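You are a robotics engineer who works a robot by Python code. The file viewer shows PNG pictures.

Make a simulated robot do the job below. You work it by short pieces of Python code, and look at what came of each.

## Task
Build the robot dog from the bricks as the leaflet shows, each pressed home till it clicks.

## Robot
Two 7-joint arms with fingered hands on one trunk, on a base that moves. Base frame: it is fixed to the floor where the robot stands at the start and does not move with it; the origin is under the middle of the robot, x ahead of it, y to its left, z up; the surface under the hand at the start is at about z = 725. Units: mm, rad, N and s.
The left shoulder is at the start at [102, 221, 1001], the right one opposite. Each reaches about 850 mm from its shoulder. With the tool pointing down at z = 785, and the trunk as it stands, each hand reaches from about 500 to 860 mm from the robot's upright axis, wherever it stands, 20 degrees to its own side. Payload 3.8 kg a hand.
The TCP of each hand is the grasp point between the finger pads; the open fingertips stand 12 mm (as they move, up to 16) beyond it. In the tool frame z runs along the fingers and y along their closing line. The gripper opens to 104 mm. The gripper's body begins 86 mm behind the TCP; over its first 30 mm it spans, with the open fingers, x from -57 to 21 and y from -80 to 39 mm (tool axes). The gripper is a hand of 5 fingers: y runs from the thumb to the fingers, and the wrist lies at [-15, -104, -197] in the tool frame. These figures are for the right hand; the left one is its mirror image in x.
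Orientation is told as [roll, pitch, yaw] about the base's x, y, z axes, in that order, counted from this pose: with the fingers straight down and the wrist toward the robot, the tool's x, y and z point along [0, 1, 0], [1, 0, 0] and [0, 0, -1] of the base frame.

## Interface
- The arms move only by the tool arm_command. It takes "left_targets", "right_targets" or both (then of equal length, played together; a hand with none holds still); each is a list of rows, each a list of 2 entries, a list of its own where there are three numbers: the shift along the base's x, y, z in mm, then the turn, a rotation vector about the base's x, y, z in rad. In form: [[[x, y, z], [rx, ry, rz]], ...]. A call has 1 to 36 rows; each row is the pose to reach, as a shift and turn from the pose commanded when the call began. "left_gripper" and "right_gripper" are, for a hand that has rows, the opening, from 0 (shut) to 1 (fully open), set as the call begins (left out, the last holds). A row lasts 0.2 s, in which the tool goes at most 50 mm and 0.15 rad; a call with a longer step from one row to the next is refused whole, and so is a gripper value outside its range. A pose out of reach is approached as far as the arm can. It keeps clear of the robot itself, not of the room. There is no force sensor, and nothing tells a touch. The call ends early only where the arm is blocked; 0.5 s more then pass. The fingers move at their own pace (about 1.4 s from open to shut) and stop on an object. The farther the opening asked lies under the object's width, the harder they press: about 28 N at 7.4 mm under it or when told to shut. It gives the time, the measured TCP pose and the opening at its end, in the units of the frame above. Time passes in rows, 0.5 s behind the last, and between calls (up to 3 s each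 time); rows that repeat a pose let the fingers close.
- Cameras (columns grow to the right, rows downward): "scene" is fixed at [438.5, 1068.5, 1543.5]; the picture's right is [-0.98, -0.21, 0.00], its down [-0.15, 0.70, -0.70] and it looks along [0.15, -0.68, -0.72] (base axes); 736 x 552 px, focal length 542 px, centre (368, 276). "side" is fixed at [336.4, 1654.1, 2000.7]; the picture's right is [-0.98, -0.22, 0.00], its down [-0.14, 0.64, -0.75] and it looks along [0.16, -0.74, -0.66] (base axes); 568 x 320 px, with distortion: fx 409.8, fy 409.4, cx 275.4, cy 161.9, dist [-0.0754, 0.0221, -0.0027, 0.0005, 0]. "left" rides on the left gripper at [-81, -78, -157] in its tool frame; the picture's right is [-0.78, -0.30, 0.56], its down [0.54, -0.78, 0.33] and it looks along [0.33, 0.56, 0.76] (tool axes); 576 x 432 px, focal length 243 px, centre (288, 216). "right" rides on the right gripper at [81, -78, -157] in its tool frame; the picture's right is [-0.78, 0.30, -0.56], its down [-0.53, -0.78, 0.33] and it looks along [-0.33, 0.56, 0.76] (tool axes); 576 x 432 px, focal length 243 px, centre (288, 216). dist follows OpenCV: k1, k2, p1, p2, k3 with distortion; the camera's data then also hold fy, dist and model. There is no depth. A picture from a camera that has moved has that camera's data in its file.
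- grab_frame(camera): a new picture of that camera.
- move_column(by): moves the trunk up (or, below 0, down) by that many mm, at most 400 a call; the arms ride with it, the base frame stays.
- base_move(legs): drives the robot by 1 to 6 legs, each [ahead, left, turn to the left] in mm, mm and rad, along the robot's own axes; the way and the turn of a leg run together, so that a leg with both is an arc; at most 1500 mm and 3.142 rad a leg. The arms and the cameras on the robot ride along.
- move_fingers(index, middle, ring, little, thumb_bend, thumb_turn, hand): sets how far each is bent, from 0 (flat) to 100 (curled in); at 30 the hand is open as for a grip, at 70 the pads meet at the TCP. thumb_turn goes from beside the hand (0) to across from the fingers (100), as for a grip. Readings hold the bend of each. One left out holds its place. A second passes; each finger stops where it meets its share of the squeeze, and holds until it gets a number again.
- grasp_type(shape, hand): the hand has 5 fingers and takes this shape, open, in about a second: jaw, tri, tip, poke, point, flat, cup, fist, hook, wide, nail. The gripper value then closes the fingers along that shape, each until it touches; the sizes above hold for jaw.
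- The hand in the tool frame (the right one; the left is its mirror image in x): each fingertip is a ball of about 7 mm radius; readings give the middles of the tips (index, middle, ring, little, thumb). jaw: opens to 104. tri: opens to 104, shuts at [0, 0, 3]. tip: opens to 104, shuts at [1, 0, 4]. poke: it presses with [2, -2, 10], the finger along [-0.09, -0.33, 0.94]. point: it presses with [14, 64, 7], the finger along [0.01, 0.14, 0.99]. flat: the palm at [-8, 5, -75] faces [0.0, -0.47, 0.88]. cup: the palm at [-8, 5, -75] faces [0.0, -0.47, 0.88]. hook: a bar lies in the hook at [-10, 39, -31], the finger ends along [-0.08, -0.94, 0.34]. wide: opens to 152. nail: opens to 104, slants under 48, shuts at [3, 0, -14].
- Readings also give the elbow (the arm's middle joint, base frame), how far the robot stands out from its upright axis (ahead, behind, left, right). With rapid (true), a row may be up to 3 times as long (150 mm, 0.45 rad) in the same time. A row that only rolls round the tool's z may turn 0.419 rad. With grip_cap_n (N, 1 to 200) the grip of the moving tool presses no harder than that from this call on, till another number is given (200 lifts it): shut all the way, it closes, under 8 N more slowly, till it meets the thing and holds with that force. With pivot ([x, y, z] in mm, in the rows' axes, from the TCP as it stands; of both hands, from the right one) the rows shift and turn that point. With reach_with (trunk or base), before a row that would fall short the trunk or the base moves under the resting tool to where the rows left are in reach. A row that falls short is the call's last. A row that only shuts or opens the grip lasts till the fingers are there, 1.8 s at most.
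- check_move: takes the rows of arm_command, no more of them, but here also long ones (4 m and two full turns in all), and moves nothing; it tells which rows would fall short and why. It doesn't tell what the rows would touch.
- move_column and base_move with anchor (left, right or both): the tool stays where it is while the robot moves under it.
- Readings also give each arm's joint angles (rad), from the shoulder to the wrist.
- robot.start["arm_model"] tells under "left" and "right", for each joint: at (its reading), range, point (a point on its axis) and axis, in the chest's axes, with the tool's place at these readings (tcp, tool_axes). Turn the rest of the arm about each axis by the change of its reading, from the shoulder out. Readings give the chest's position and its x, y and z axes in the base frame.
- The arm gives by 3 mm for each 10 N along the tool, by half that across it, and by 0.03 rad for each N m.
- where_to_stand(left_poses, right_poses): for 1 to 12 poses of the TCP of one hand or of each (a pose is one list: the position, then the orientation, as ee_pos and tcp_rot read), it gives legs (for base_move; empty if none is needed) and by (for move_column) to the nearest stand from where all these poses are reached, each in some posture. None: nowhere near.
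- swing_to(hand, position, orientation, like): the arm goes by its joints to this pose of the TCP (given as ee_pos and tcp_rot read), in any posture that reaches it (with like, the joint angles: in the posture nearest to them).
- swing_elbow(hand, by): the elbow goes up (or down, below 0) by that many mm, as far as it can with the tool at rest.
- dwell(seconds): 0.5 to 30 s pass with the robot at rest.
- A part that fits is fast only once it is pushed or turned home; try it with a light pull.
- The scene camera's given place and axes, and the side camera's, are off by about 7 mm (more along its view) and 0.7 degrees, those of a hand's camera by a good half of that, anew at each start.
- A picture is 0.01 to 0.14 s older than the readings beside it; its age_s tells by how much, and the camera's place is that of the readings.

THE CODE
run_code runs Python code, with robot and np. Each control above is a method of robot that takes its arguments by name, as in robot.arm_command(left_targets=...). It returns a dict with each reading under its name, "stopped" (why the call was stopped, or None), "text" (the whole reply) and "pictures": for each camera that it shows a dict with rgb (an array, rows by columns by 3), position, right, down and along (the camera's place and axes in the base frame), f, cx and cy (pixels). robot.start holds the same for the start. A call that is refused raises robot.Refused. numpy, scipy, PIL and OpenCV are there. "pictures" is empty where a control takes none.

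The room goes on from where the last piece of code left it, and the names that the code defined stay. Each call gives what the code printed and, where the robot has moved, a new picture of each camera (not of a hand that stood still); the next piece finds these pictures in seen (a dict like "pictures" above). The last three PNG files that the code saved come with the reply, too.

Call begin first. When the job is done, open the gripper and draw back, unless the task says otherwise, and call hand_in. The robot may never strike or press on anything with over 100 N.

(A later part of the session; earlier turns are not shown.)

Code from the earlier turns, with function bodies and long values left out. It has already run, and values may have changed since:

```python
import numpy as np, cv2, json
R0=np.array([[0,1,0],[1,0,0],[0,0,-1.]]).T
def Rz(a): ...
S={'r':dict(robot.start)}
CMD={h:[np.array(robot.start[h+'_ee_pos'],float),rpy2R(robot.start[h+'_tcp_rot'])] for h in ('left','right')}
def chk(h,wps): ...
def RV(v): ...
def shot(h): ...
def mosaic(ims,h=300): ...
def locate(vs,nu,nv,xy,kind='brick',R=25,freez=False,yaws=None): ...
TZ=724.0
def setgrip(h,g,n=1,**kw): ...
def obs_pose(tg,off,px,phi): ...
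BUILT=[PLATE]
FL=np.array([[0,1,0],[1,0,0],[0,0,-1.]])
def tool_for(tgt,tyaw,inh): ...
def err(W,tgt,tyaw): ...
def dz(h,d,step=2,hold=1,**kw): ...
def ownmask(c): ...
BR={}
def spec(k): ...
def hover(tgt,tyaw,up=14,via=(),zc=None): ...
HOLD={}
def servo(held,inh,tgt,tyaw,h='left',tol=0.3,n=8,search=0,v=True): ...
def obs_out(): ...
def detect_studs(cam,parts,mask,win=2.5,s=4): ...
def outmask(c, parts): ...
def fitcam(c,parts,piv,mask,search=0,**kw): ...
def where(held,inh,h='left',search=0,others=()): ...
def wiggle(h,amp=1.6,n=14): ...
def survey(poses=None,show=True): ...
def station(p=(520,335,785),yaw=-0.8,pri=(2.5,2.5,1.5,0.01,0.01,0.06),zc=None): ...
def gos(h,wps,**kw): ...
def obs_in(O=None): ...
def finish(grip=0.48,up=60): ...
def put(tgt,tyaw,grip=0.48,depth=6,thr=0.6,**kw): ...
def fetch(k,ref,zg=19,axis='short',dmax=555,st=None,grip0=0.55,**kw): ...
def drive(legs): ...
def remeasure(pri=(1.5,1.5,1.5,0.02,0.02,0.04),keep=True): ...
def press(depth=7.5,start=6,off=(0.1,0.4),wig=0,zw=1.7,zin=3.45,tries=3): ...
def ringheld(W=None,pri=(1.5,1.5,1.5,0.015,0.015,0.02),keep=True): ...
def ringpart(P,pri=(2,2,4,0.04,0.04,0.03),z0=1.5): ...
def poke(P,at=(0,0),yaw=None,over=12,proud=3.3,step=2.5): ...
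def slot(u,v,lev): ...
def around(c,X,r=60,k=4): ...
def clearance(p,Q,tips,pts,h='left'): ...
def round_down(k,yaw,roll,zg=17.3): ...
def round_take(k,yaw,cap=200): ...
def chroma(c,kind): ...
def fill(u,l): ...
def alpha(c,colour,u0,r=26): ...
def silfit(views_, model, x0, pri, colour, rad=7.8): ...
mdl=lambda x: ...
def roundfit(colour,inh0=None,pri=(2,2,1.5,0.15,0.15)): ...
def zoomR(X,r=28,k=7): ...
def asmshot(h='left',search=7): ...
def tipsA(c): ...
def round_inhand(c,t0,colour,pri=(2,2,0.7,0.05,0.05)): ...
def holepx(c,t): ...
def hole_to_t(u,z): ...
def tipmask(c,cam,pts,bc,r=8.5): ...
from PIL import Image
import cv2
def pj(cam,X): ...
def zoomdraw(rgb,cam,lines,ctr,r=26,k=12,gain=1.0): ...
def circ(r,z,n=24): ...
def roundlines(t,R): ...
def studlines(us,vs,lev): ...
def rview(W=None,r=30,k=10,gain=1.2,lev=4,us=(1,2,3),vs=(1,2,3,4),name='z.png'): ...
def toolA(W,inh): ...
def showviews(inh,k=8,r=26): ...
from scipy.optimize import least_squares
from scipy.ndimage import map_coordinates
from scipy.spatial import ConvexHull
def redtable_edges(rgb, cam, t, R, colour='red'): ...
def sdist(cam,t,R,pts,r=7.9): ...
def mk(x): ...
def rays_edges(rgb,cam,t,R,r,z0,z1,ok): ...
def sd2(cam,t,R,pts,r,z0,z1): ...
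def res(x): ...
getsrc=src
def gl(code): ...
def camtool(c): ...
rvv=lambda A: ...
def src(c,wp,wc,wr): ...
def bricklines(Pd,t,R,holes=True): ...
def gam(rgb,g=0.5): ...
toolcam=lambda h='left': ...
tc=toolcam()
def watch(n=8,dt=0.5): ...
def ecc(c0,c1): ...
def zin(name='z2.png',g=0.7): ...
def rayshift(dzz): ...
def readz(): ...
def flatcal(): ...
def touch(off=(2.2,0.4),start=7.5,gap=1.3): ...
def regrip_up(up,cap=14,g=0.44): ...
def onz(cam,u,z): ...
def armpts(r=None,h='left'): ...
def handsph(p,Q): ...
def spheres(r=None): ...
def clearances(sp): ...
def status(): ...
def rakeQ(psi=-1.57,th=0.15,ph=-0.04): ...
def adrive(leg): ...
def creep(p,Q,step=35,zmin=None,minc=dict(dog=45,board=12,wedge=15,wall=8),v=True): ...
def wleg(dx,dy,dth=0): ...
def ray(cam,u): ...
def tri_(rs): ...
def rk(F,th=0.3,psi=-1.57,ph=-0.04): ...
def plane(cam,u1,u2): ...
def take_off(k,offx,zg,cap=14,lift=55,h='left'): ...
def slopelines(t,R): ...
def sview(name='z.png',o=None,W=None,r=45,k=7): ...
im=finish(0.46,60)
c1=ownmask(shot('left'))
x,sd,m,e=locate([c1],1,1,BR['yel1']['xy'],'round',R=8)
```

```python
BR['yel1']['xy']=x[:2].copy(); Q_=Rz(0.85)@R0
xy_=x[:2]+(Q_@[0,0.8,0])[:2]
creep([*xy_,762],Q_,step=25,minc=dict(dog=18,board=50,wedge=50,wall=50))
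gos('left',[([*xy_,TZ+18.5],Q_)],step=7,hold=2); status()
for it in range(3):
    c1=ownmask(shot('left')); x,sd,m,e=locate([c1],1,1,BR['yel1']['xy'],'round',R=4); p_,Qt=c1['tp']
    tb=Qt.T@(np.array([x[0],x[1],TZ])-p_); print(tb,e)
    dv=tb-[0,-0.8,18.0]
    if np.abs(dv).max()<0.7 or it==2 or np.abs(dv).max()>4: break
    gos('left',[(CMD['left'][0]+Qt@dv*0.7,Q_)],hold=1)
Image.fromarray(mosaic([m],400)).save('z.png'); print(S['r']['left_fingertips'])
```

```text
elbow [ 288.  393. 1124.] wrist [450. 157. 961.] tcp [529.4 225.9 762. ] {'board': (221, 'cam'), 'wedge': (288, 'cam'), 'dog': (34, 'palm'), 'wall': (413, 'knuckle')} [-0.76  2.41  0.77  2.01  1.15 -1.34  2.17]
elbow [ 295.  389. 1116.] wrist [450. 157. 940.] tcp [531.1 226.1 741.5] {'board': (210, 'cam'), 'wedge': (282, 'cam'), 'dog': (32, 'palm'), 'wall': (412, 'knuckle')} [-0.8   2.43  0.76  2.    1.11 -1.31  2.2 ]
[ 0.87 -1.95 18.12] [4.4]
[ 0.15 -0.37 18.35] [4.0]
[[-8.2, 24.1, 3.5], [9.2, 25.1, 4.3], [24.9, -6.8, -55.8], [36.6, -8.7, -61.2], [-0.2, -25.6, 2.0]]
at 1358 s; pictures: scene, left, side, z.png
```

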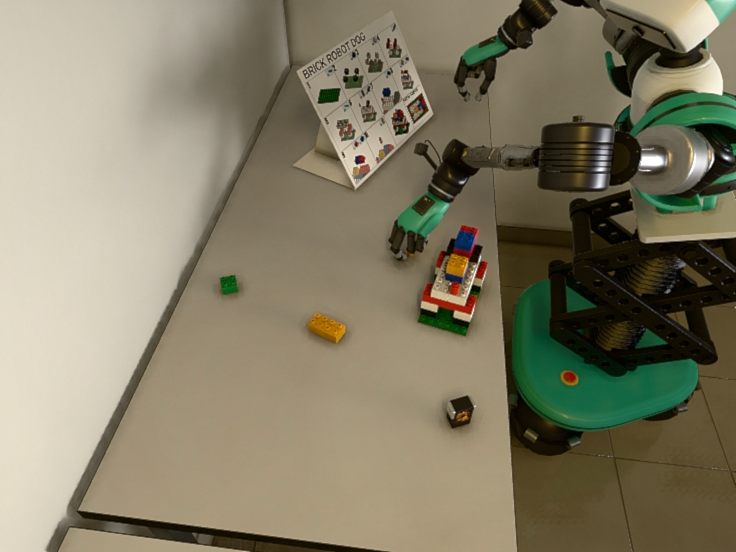

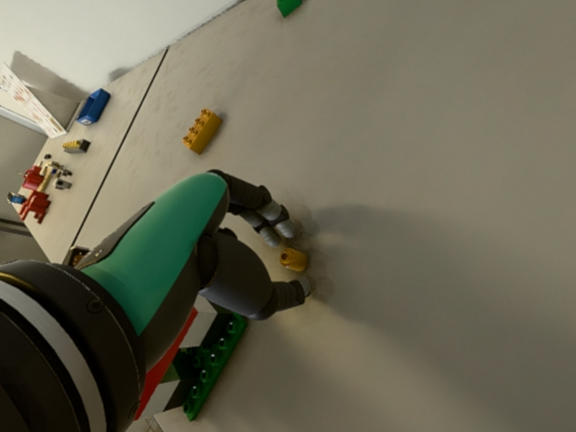

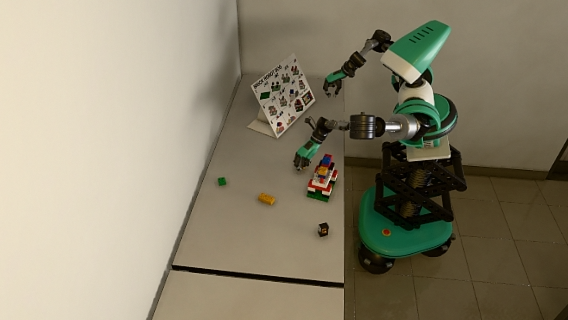

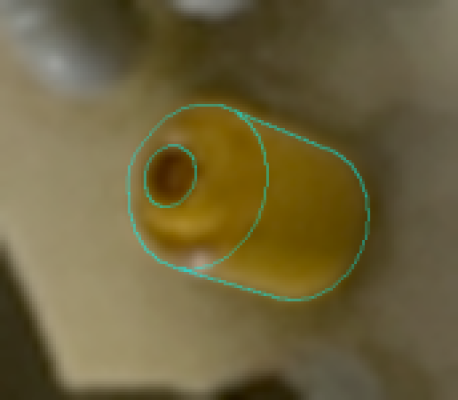

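```python
cpre=c1
r=setgrip('left',0.0,8,grip_cap_n=6); print(r['left_width'],r['left_fingertips'])
c2=shot('left')
r=setgrip('left',0.0,3,grip_cap_n=14); print(r['left_width'],r['left_fingertips'])
c3=shot('left')
gos('left',[(CMD['left'][0]+[0,0,25],Q_)],step=8,hold=2)
c4=shot('left')
inh_=(np.array([0.2,-0.8,17.0]),FL)
Image.fromarray(np.hstack([zoomdraw(gam(c['rgb'],.8),tc,roundlines(*inh_),np.array([0,0,6.]),r=22,k=8) for c in (cpre,c2,c3,c4)])).save('z.png')
```

```text
7.3 [[-9.4, 11.3, 3.7], [7.9, 10.7, 4.4], [24.0, -4.8, -64.7], [37.7, -5.7, -69.8], [-0.5, -12.1, 3.0]]
5.7 [[-10.2, 11.4, 3.5], [9.2, 10.4, 3.8], [24.0, -4.8, -64.7], [36.8, -5.4, -69.8], [0.2, -11.5, 3.5]]
at 1363 s; pictures: scene, left, side, z.png
```

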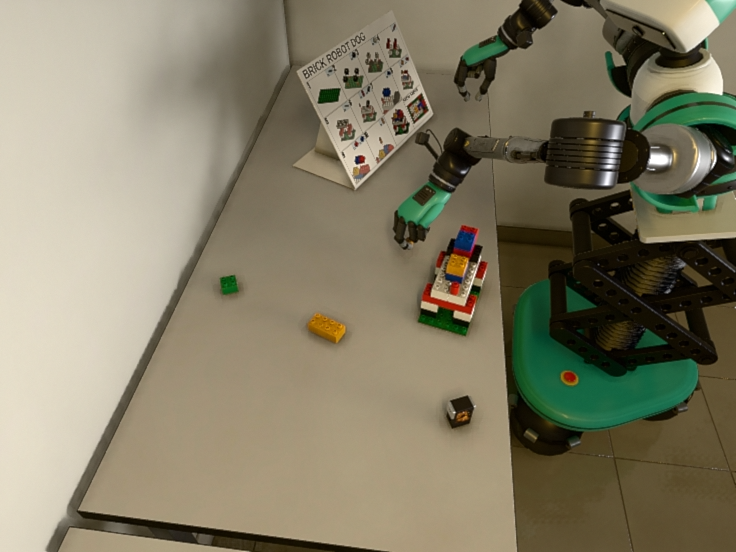

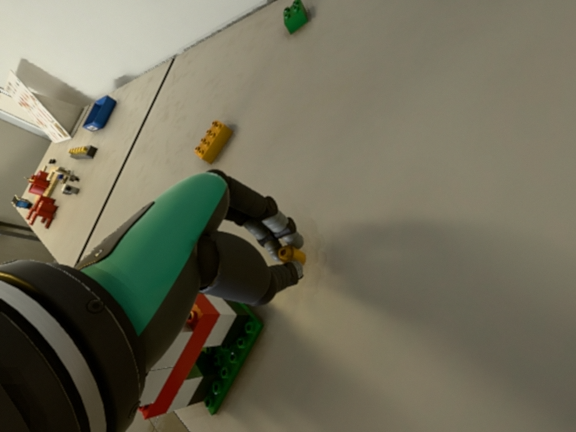

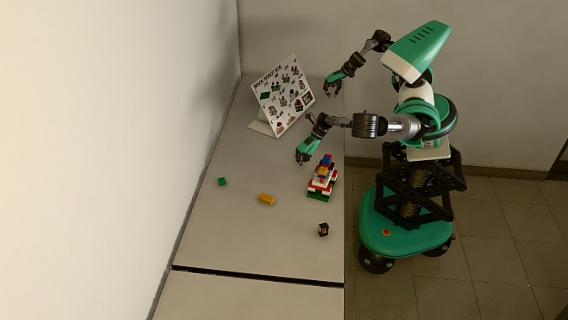

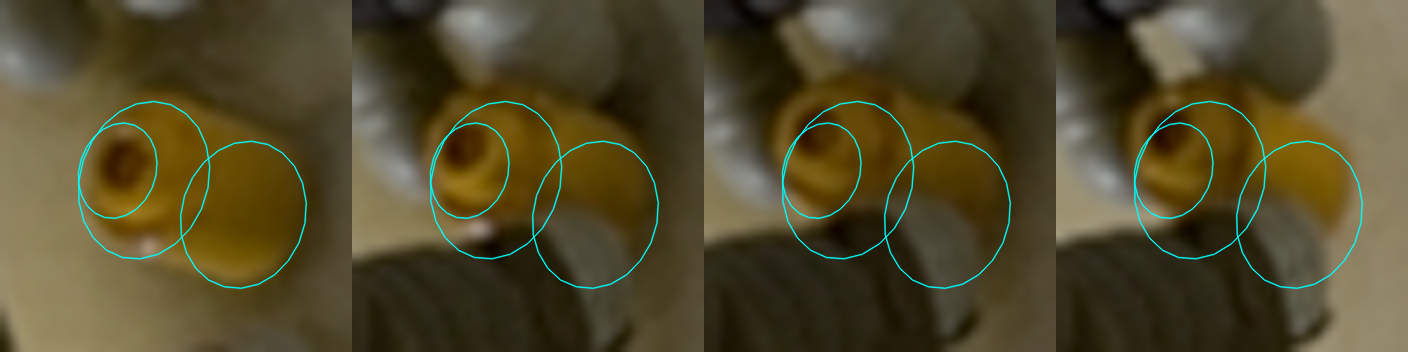

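```python
held=dict([P_ for P_ in BUILT if P_.get('name')=='red1'][0]); held.update(t=np.zeros(3),R=np.eye(3),name='yel1')
HOLD.update(held=held,inh=(np.array([0.0,1.4,17.0]),FL.copy()),plain=c4,h='left',low=False)
creep([532,225,925],Rz(0.85)@R0,step=45,v=False)
creep([480,300,935],Rz(-0.14)@R0,step=45,v=False); status()
OBS=obs_pose((425,325,872),(-45,-245,125),(115,150),-0.15); print(OBS[0])
obs_in()
tgt=slot(6,2,7); tyaw=np.pi/2; print(tgt)
hover(tgt,tyaw,up=30); status()
p1,R0c=CMD['left'][0].copy(),CMD['left'][1].copy()
for a in (0.6,-1.45): print(chk('left',[(p1,Rz(a)@R0c)])[:100])
W,o=rview(lev=7,us=(6,7),vs=(2,3))
```

```text
elbow [ 111.  504. 1046.] wrist [ 378.  329. 1130.] tcp [479.5 299.2 934.2] {'board': (389, 'knuckle'), 'wedge': (466, 'knuckle'), 'dog': (129, 'little'), 'wall': (452, 'knuckle')} [-0.23  1.62  0.86  2.19  1.47 -1.25  0.55]
[510.46 165.34 892.13]
[ 24.   -8.  136.3]
elbow [ 60. 500. 964.] wrist [ 308.  344. 1113.] tcp [409.4 314.1 914.3] {'board': (433, 'knuckle'), 'wedge': (515, 'knuckle'), 'dog': (93, 'little'), 'wall': (521, 'knuckle')} [-0.24  1.28  0.97  2.41  1.41 -1.46  0.46]
every row is in reach
left fingertips at the last pose, as now bent (base frame): [[423.0, 309.0, 91
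every row is in reach
left fingertips at the last pose, as now bent (base frame): [[401.0, 303.0, 91
right [423.85 335.88 729.73] 4.411545753479004
at 1378 s; pictures: scene, right, left, side, z.png
```

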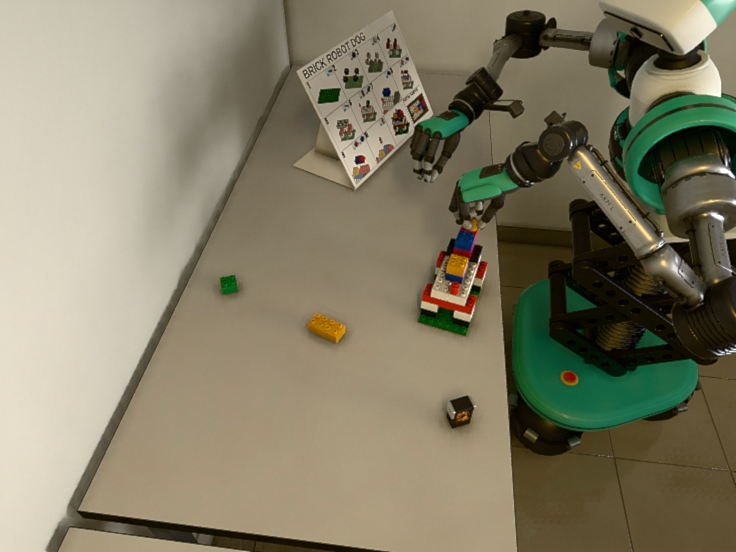

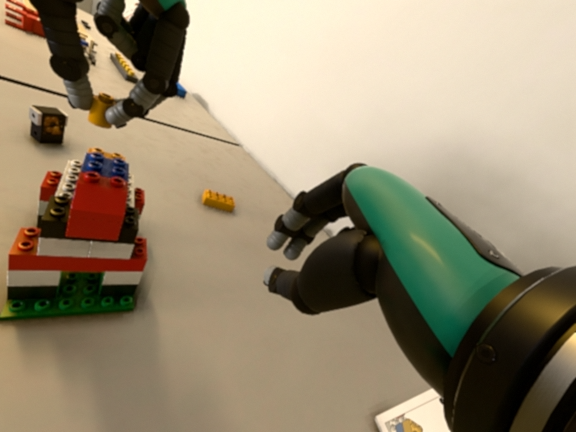

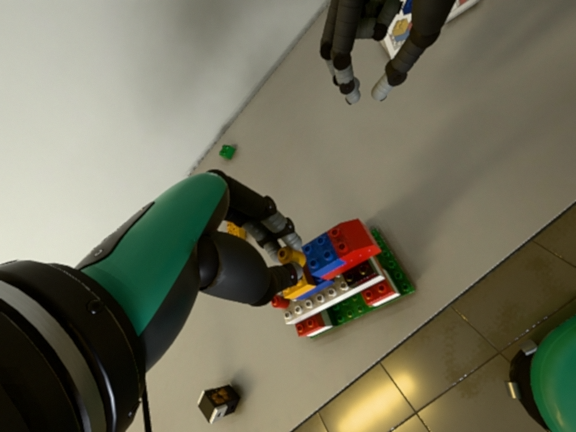

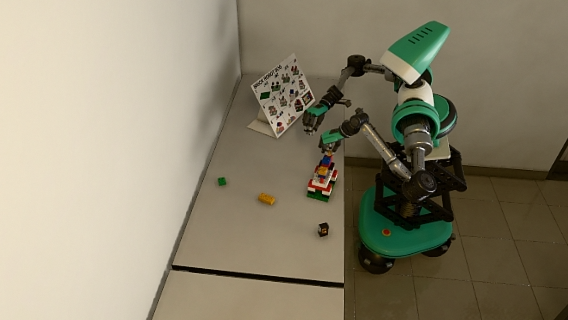

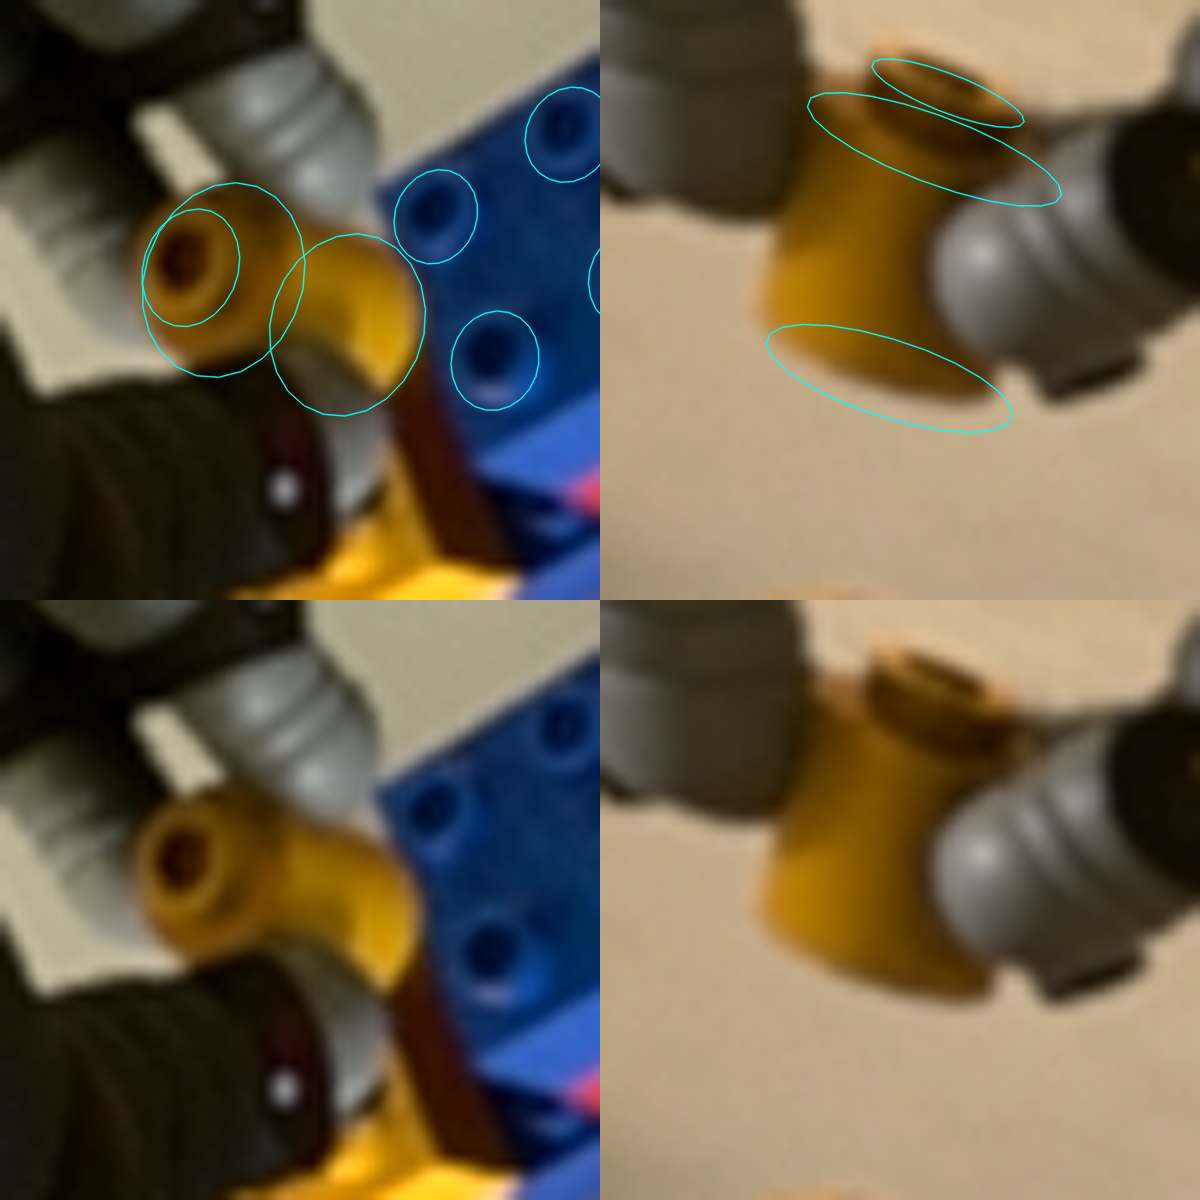

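```python
views=[]; inh_used=HOLD['inh']
for a in (0.6,0.0,-1.45):
    gos('left',[(p1,Rz(a)@R0c)],hold=2)
    W=where(HOLD['held'],HOLD['inh'],search=6); o=asmshot('right'); views.append((W,o)); print(a,W['t'],W['e'],W['v']['n'])
gos('left',[(p1,R0c)],hold=1)
TA=[toolA(W,inh_used) for W,o in views]
def edges2(rgb,cam,t,R,r,z0,z1,smax=None):
    P_=np.vstack([circ(r,z0,72),circ(r,z1,72)])@R.T+t
    u=pj(cam,P_); hull=u[ConvexHull(u).vertices]; out=[]; f=rgb.astype(float)
    for a,b in zip(hull,np.roll(hull,-1,0)):
        L_=np.linalg.norm(b-a); n=np.array([(b-a)[1],-(b-a)[0]])/L_
        for s in np.arange(0,L_,0.7):
            p=a+(b-a)*s/L_; ss=np.arange(-4.5,4.01,0.25); q=p+ss[:,None]*n
            col=np.stack([map_coordinates(f[...,i],[q[:,1],q[:,0]],order=1) for i in range(3)],1)
            ci,co=col[:3].mean(0),col[-3:].mean(0)
            if not(ci[2]<0.25*ci[0] and co[2]>115 and co[1]>145): continue
            g=col[:,2]; h=(ci[2]+co[2])/2; k=np.argmax(g>h)
            out.append(p+(ss[k-1]+0.25*(h-g[k-1])/(g[k]-g[k-1]))*n)
    out=np.array(out).reshape(-1,2)
    if smax is not None:
        a,b=pj(cam,np.array([t,t+R@[0,0,19.2]])); out=out[(out-a)@(b-a)/np.sum((b-a)**2)<smax]
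    return out
inh0=(np.array([0.0,1.4,17.0]),FL)
E2=[edges2(o['rgb'],o['acam'],Tp+TR_@inh0[0]+[0,-.7,1.4],TR_@FL,7.9,0,19.2,0.7) for (W,o),(Tp,TR_) in zip(views,TA)]
ES=[np.zeros((0,2))]*3
hp=[holepx(W['c'],inh0[0]) for W,o in views]; hu=np.mean(hp,0); print([len(e) for e in E2],hp)
ra,rb=np.array(hole_to_t(hu,14.0))[:3],np.array(hole_to_t(hu,18.0))[:3]
sc=0.8
s=least_squares(res,np.zeros(8),x_scale=[1,1,1,.05,.05,1,1,1],loss='soft_l1')
print(mk(s.x)[0],[round(float(v),3) for v in s.x[3:]],np.sqrt(np.mean(s.fun**2)),s.fun[-7:], [round(float(v),3) for v in np.sqrt(np.diag(np.linalg.inv(s.jac.T@s.jac)))])
inhf=mk(s.x); TA_=TA; TA=[(Tp+[0,s.x[5],s.x[7]],TR_) for Tp,TR_ in TA_]; showviews(inhf,k=9,r=24); TA=TA_
```

```text
right [423.88 335.86 729.7 ] 3.8458430767059326
0.6 [ 22.47  -9.19 166.43] 0.15699695589408327 20
right [423.45 336.4  729.73] 4.2867817878723145
0.0 [ 23.51  -8.05 167.26] 0.15749216854635092 20
right [423.47 336.21 730.02] 4.382261276245117
-1.45 [ 25.19  -9.13 167.21] 0.14155608622324628 26
[68, 68, 48] [array([282.69, 253.85]), array([282.41, 254.01]), array([283.51, 253.91])]
[-1.41  0.97 18.43] [0.058, -0.075, -0.937, 0.998, 2.859] 1.2394531817756957 [-0.11  0.52 -1.17  0.99  0.58 -0.75  3.57] [0.11, 0.151, 0.346, 0.009, 0.01, 0.106, 0.061, 0.348]
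at 1388 s; pictures: scene, side, z.png
```

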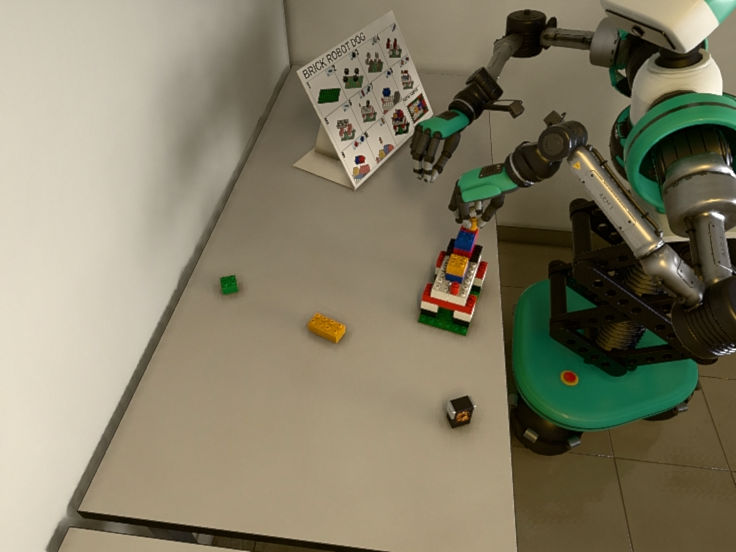

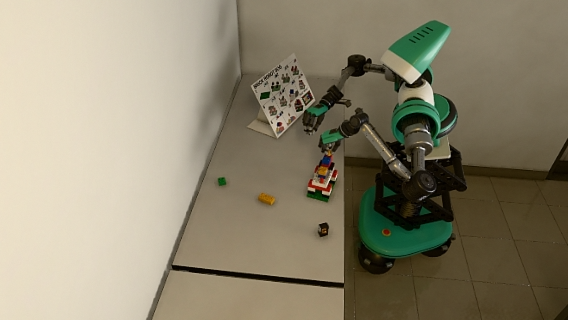

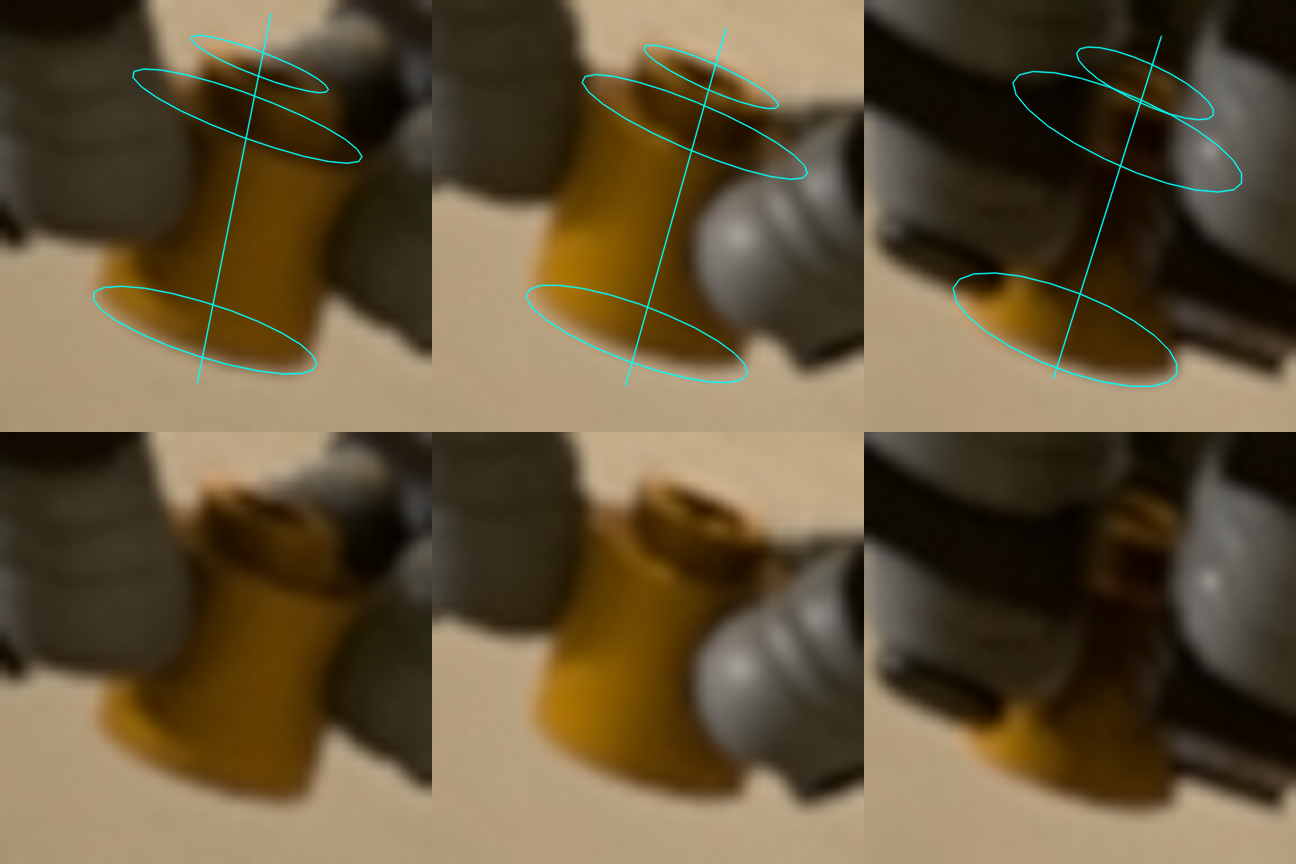

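```python
cn=shot('left')
def ycont(c,k=12,box=(270,240,315,280)):
    im=cv2.resize(c['rgb'][box[1]:box[3],box[0]:box[2]].astype(np.float32),None,fx=k,fy=k,interpolation=cv2.INTER_CUBIC)
    y=(im[...,0]+im[...,1])/2-im[...,2]
    return im,y
out=[]
h0=holepx(cpre,np.array([0.15,-0.37,18.35])); 
for c in (c4,views[1][0]['c'],cn):
    h1=holepx(c,inh0[0]); print(h0,h1)
    im0,y0=ycont(cpre); im1,y1=ycont(c)
    g=lambda im: (255*np.clip(im/255,0,1)**0.7).astype(np.uint8)
    a=g(im1).copy()
    cs,_=cv2.findContours((y0>62).astype(np.uint8),cv2.RETR_EXTERNAL,cv2.CHAIN_APPROX_NONE)
    for c_ in cs:
        if len(c_)>100: cv2.polylines(a,[np.round(c_+(h1-h0)*12).astype(np.int32)],True,(0,255,255),1)
    out.append(a)
a=g(im0).copy(); cv2.polylines(a,[c_ for c_ in cs if len(c_)>100],True,(0,255,255),1)
Image.fromarray(np.vstack([np.hstack([a,out[0]]),np.hstack(out[1:])])).save('z.png')
```

```text
[284.17 256.64] [283.23 252.77]
[284.17 256.64] [282.41 254.01]
[284.17 256.64] [283.9  253.26]
at 1388 s; pictures: z.png
```

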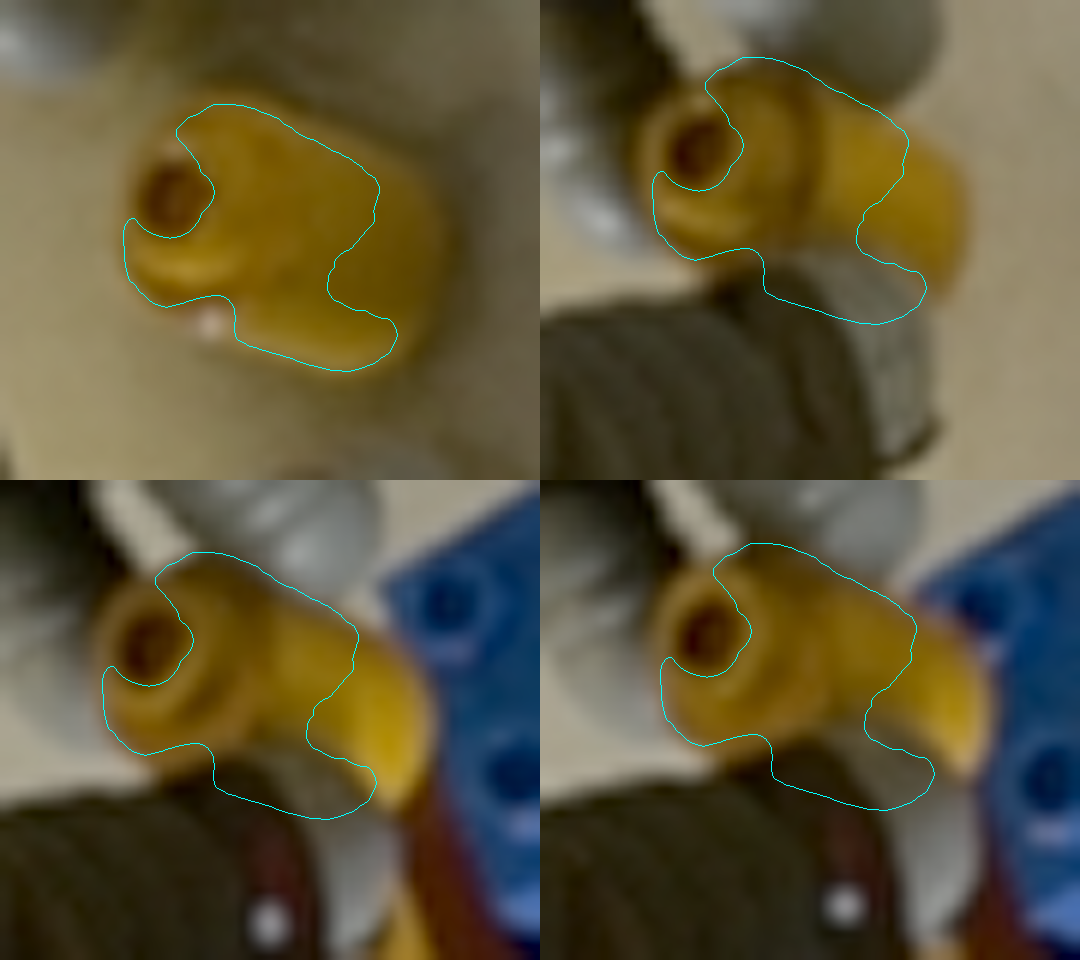

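```python
setgrip('left',0.0,2,grip_cap_n=10)
for i in range(8):
    r=robot.dwell(seconds=0.8); S['r']=r; c=shot('left'); print(holepx(c,inh0[0]),r['left_fingertips'][0],r['left_fingertips'][1],r['left_fingertips'][4])
```

```text
[283.94 253.52] [-8.4, 10.6, 3.7] [8.0, 9.1, 3.9] [-1.4, -12.3, 3.0]
[283.09 253.94] [-9.5, 9.7, 3.7] [8.6, 9.5, 4.6] [0.5, -12.1, 2.8]
[283.07 253.9 ] [-9.5, 9.7, 3.7] [8.6, 9.5, 4.6] [0.5, -12.1, 2.8]
[283.14 253.88] [-9.5, 9.7, 3.7] [9.0, 10.4, 4.8] [0.5, -12.1, 2.8]
[283.14 253.88] [-9.5, 9.7, 3.7] [9.0, 10.4, 4.8] [0.5, -12.1, 2.8]
[283.13 253.88] [-9.5, 9.7, 3.7] [9.0, 10.4, 4.8] [0.5, -12.1, 2.8]
[283.13 253.9 ] [-9.5, 9.7, 3.7] [9.0, 10.4, 4.8] [0.5, -12.1, 2.8]
[283.14 253.86] [-9.5, 9.7, 3.7] [9.0, 10.4, 4.8] [0.5, -12.1, 2.8]
at 1395 s; pictures: scene, side
```

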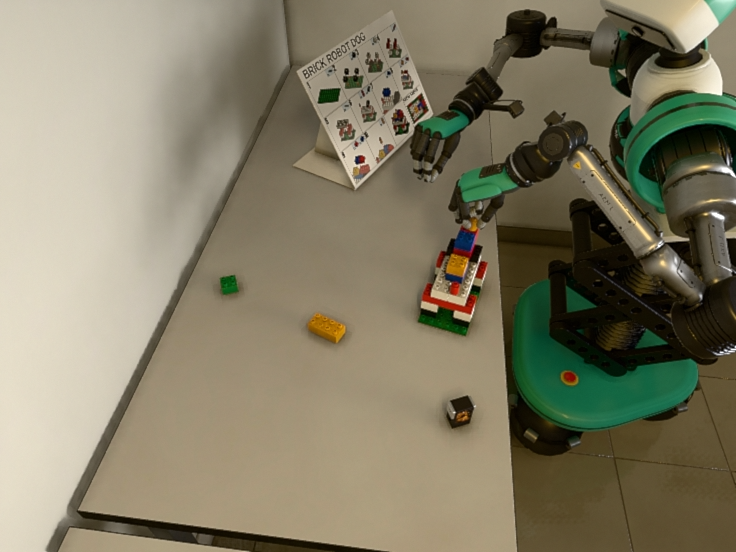

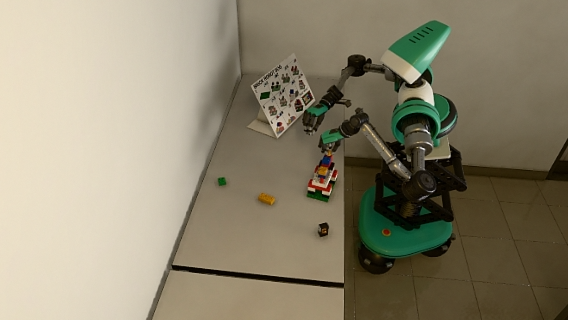

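```python
bias=np.array([0.15,-0.37,18.35])-np.array(hole_to_t(h0,18.35))[:3]; print('bias',bias)
def setround(z=17.0,tx=0.02,ty=0.04):
    h_=holepx(shot('left'),HOLD['inh'][0]); t_=np.array(hole_to_t(h_,z))[:3]
    HOLD['inh']=(t_-23.7*np.array([tx,ty,0]),RV([ty,-tx,0])@FL); print('hole',h_,'inh',HOLD['inh'][0],HOLD['inh'][1][:,2])
setround()
pt,Qt=tool_for(tgt+[0,0,12],tyaw,HOLD['inh']); gos('left',[(pt,Qt)],step=6,hold=1)
W=servo(HOLD['held'],HOLD['inh'],tgt+[0.1,0.4,7.0],tyaw,tol=0.3)
setround()
W,o=rview(lev=7,us=(6,7),vs=(2,3)); print(err(W,tgt,tyaw))
```

```text
bias [0.17 0.16 0.  ]
hole [283.15 253.87] inh [-1.14  0.36 17.  ] [ 0.02  0.04 -1.  ]
 servo (-1.0 0.3 5.2|-2 0 0) (-0.7 -0.4 -0.2|-2 -2 -2) (-0.9 -0.3 -0.3|-2 -2 0) (0.3 -0.1 0.4|-2 -2 -1)
hole [282.8  254.42] inh [-0.69  0.12 17.  ] [ 0.02  0.04 -1.  ]
right [423.45 336.12 730.06] 4.945132255554199
(array([-0.03,  0.05,  7.36]), array([-0., -0., -0.]))
at 1398 s; pictures: scene, left, side, z.png
```

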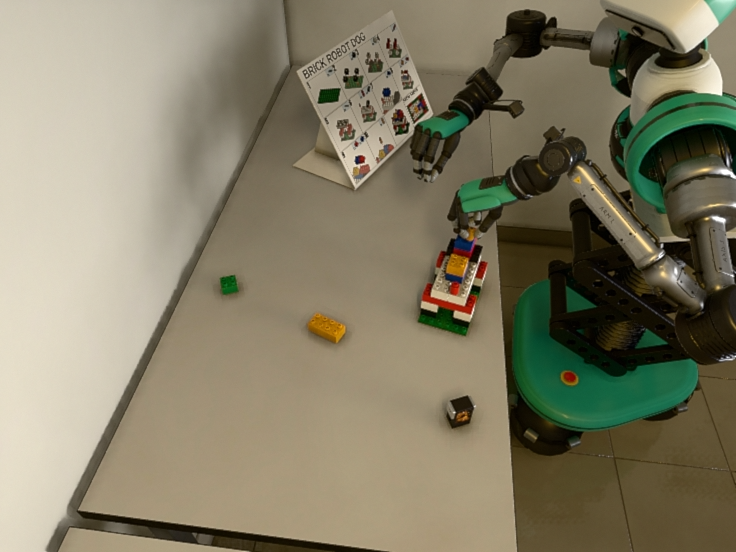

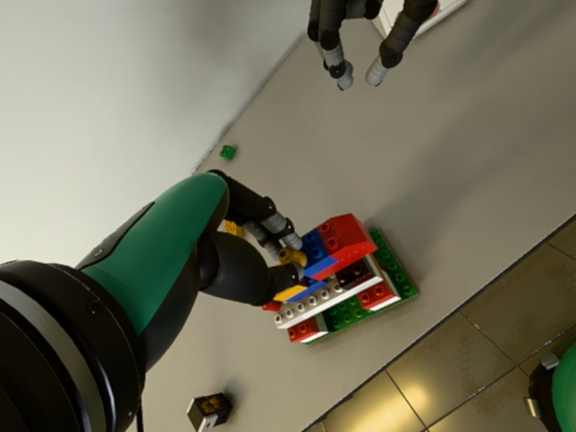

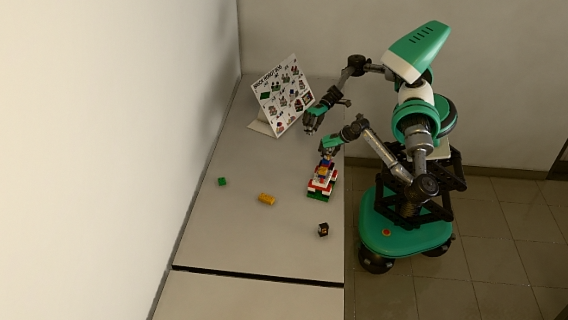

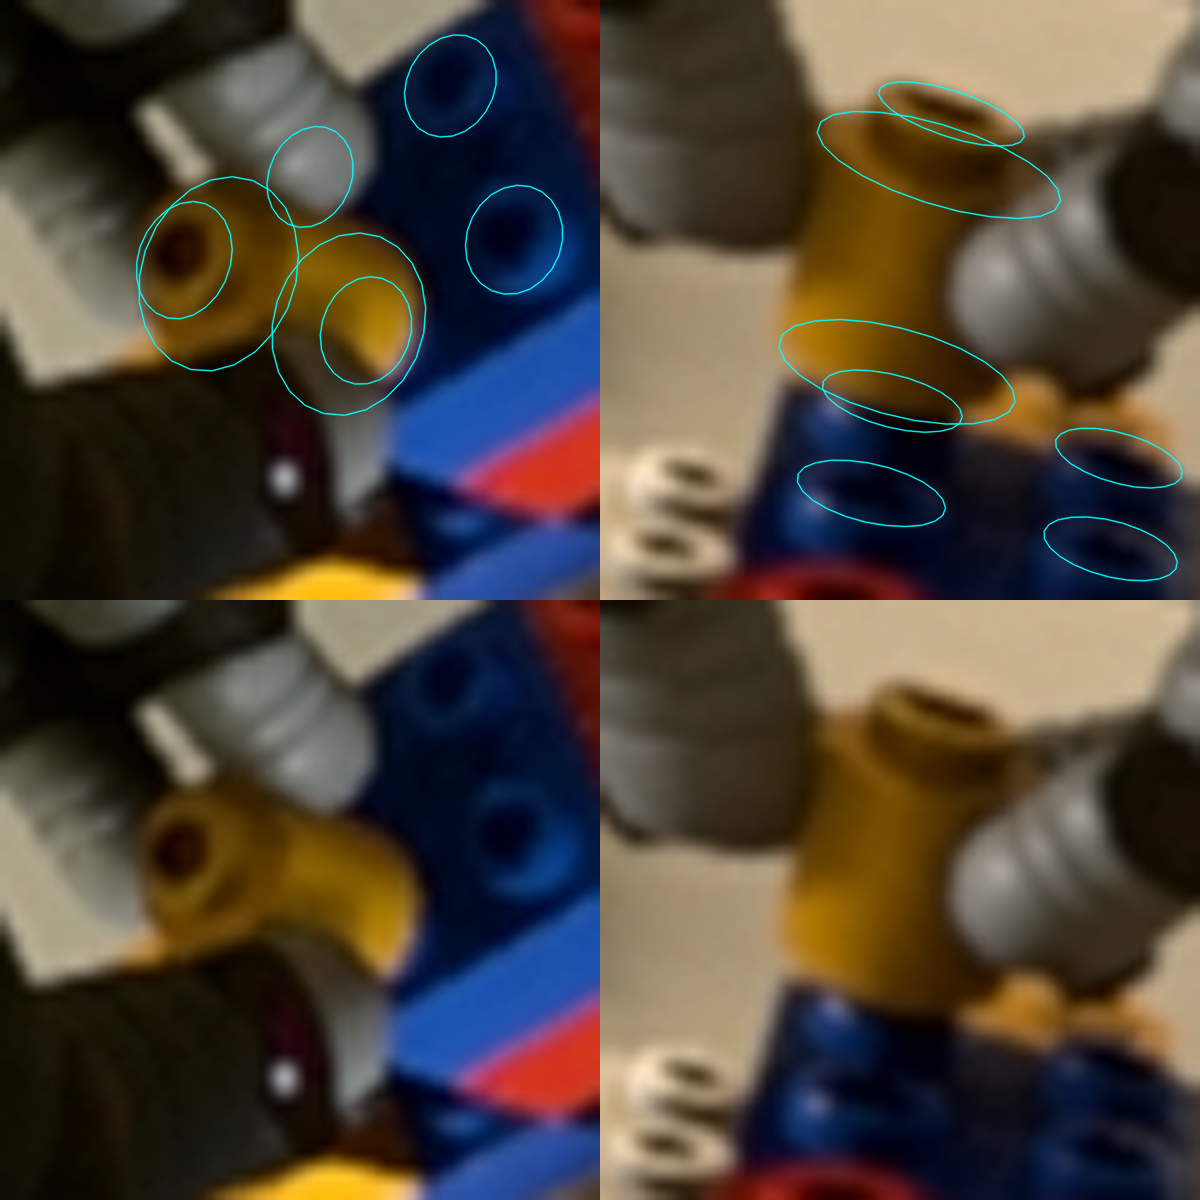

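```python
z_cmd=7.36
for d_ in (1.6,1.2,1.2,1.2,1.2):
    dz('left',-d_); z_cmd-=d_
    W=where(HOLD['held'],HOLD['inh']); e=err(W,tgt,tyaw)
    print(round(z_cmd,2),e[0],np.round(e[1]*1000), holepx(W['c'],HOLD['inh'][0]))
    if e[0][2]-z_cmd>1.6: break
W,o=rview(W,lev=7,us=(6,7),vs=(2,3))
```

```text
5.76 [-0.08 -0.12  5.97] [-2. -3. -1.] [282.69 254.89]
4.56 [-0.17  0.29  4.52] [-3. -2. -0.] [282.67 254.92]
3.36 [ 0.02 -0.08  3.74] [-2. -0. -0.] [282.68 254.84]
2.16 [0.18 0.41 3.09] [-2. -1.  0.] [282.73 254.84]
0.96 [-0.1   0.37  2.07] [-0. -1. -0.] [282.69 254.24]
right [423.35 336.38 729.95] 4.314541816711426
at 1401 s; pictures: scene, left, side, z.png
```

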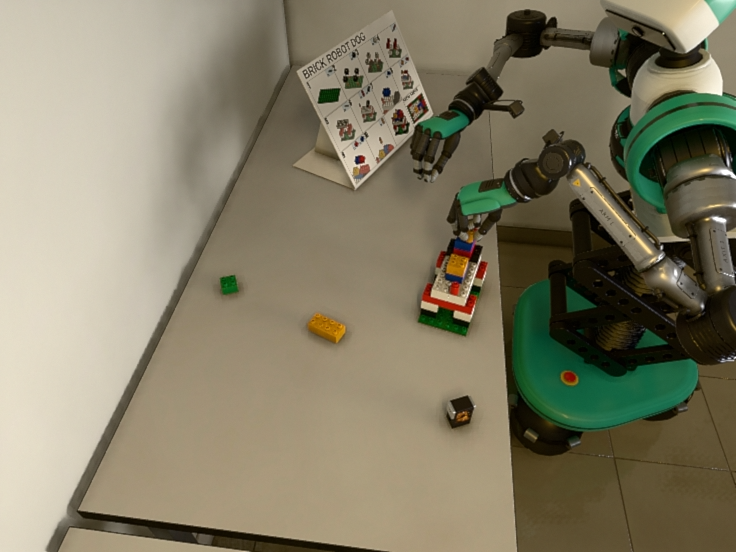

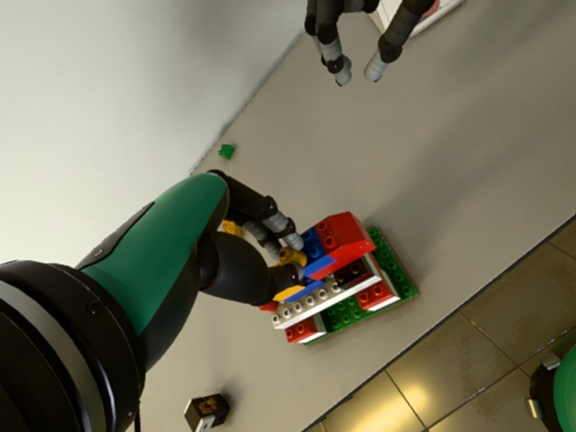

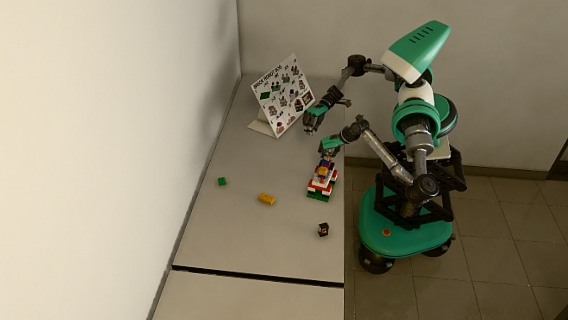

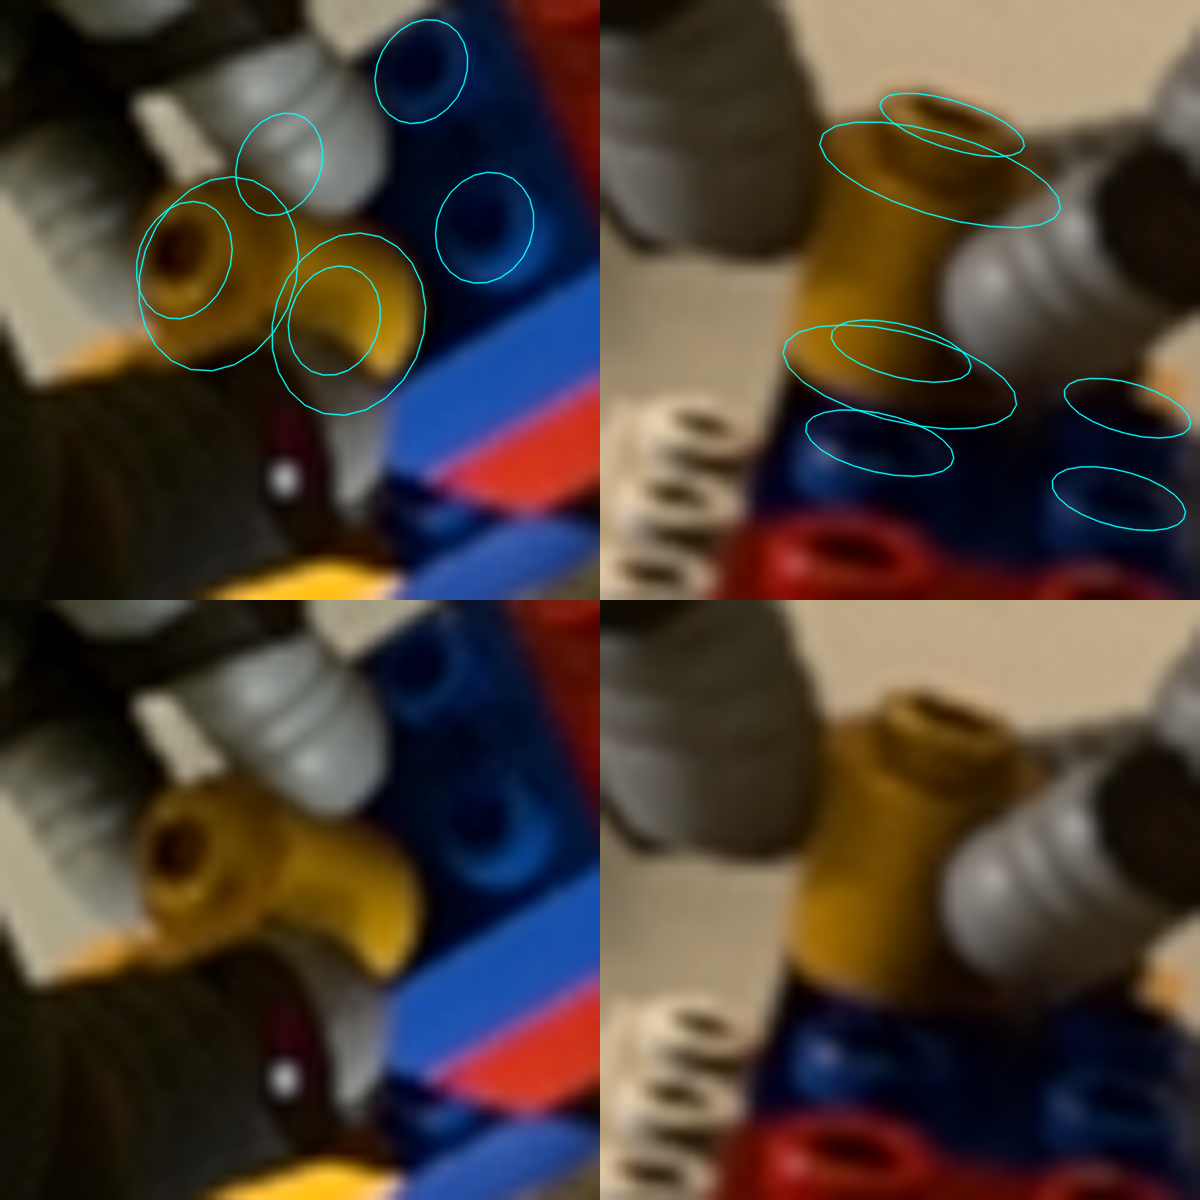

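```python
setgrip('left',0.0,1,grip_cap_n=13)
for d_ in (1.2,1.2,1.2,1.2):
    dz('left',-d_); z_cmd-=d_
    W=where(HOLD['held'],HOLD['inh']); e=err(W,tgt,tyaw); h_=holepx(W['c'],HOLD['inh'][0])
    print(round(z_cmd,2),e[0],np.round(e[1]*1000), h_)
    if np.linalg.norm(h_-[282.7,254.3])>1.6: break
W,o=rview(W,lev=7,us=(6,7),vs=(2,3))
```

```text
-0.24 [-0.16  0.57  1.41] [-1. -1.  1.] [282.62 254.32]
-1.44 [-0.4   0.75 -0.44] [-2. -0.  2.] [282.76 254.32]
-2.64 [-0.37  0.72 -0.88] [-2. -0.  2.] [282.61 254.25]
-3.84 [-0.39  0.73 -1.48] [-2. -0.  2.] [282.75 254.32]
right [423.35 336.47 729.79] 4.540259838104248
at 1403 s; pictures: scene, left, side, z.png
```

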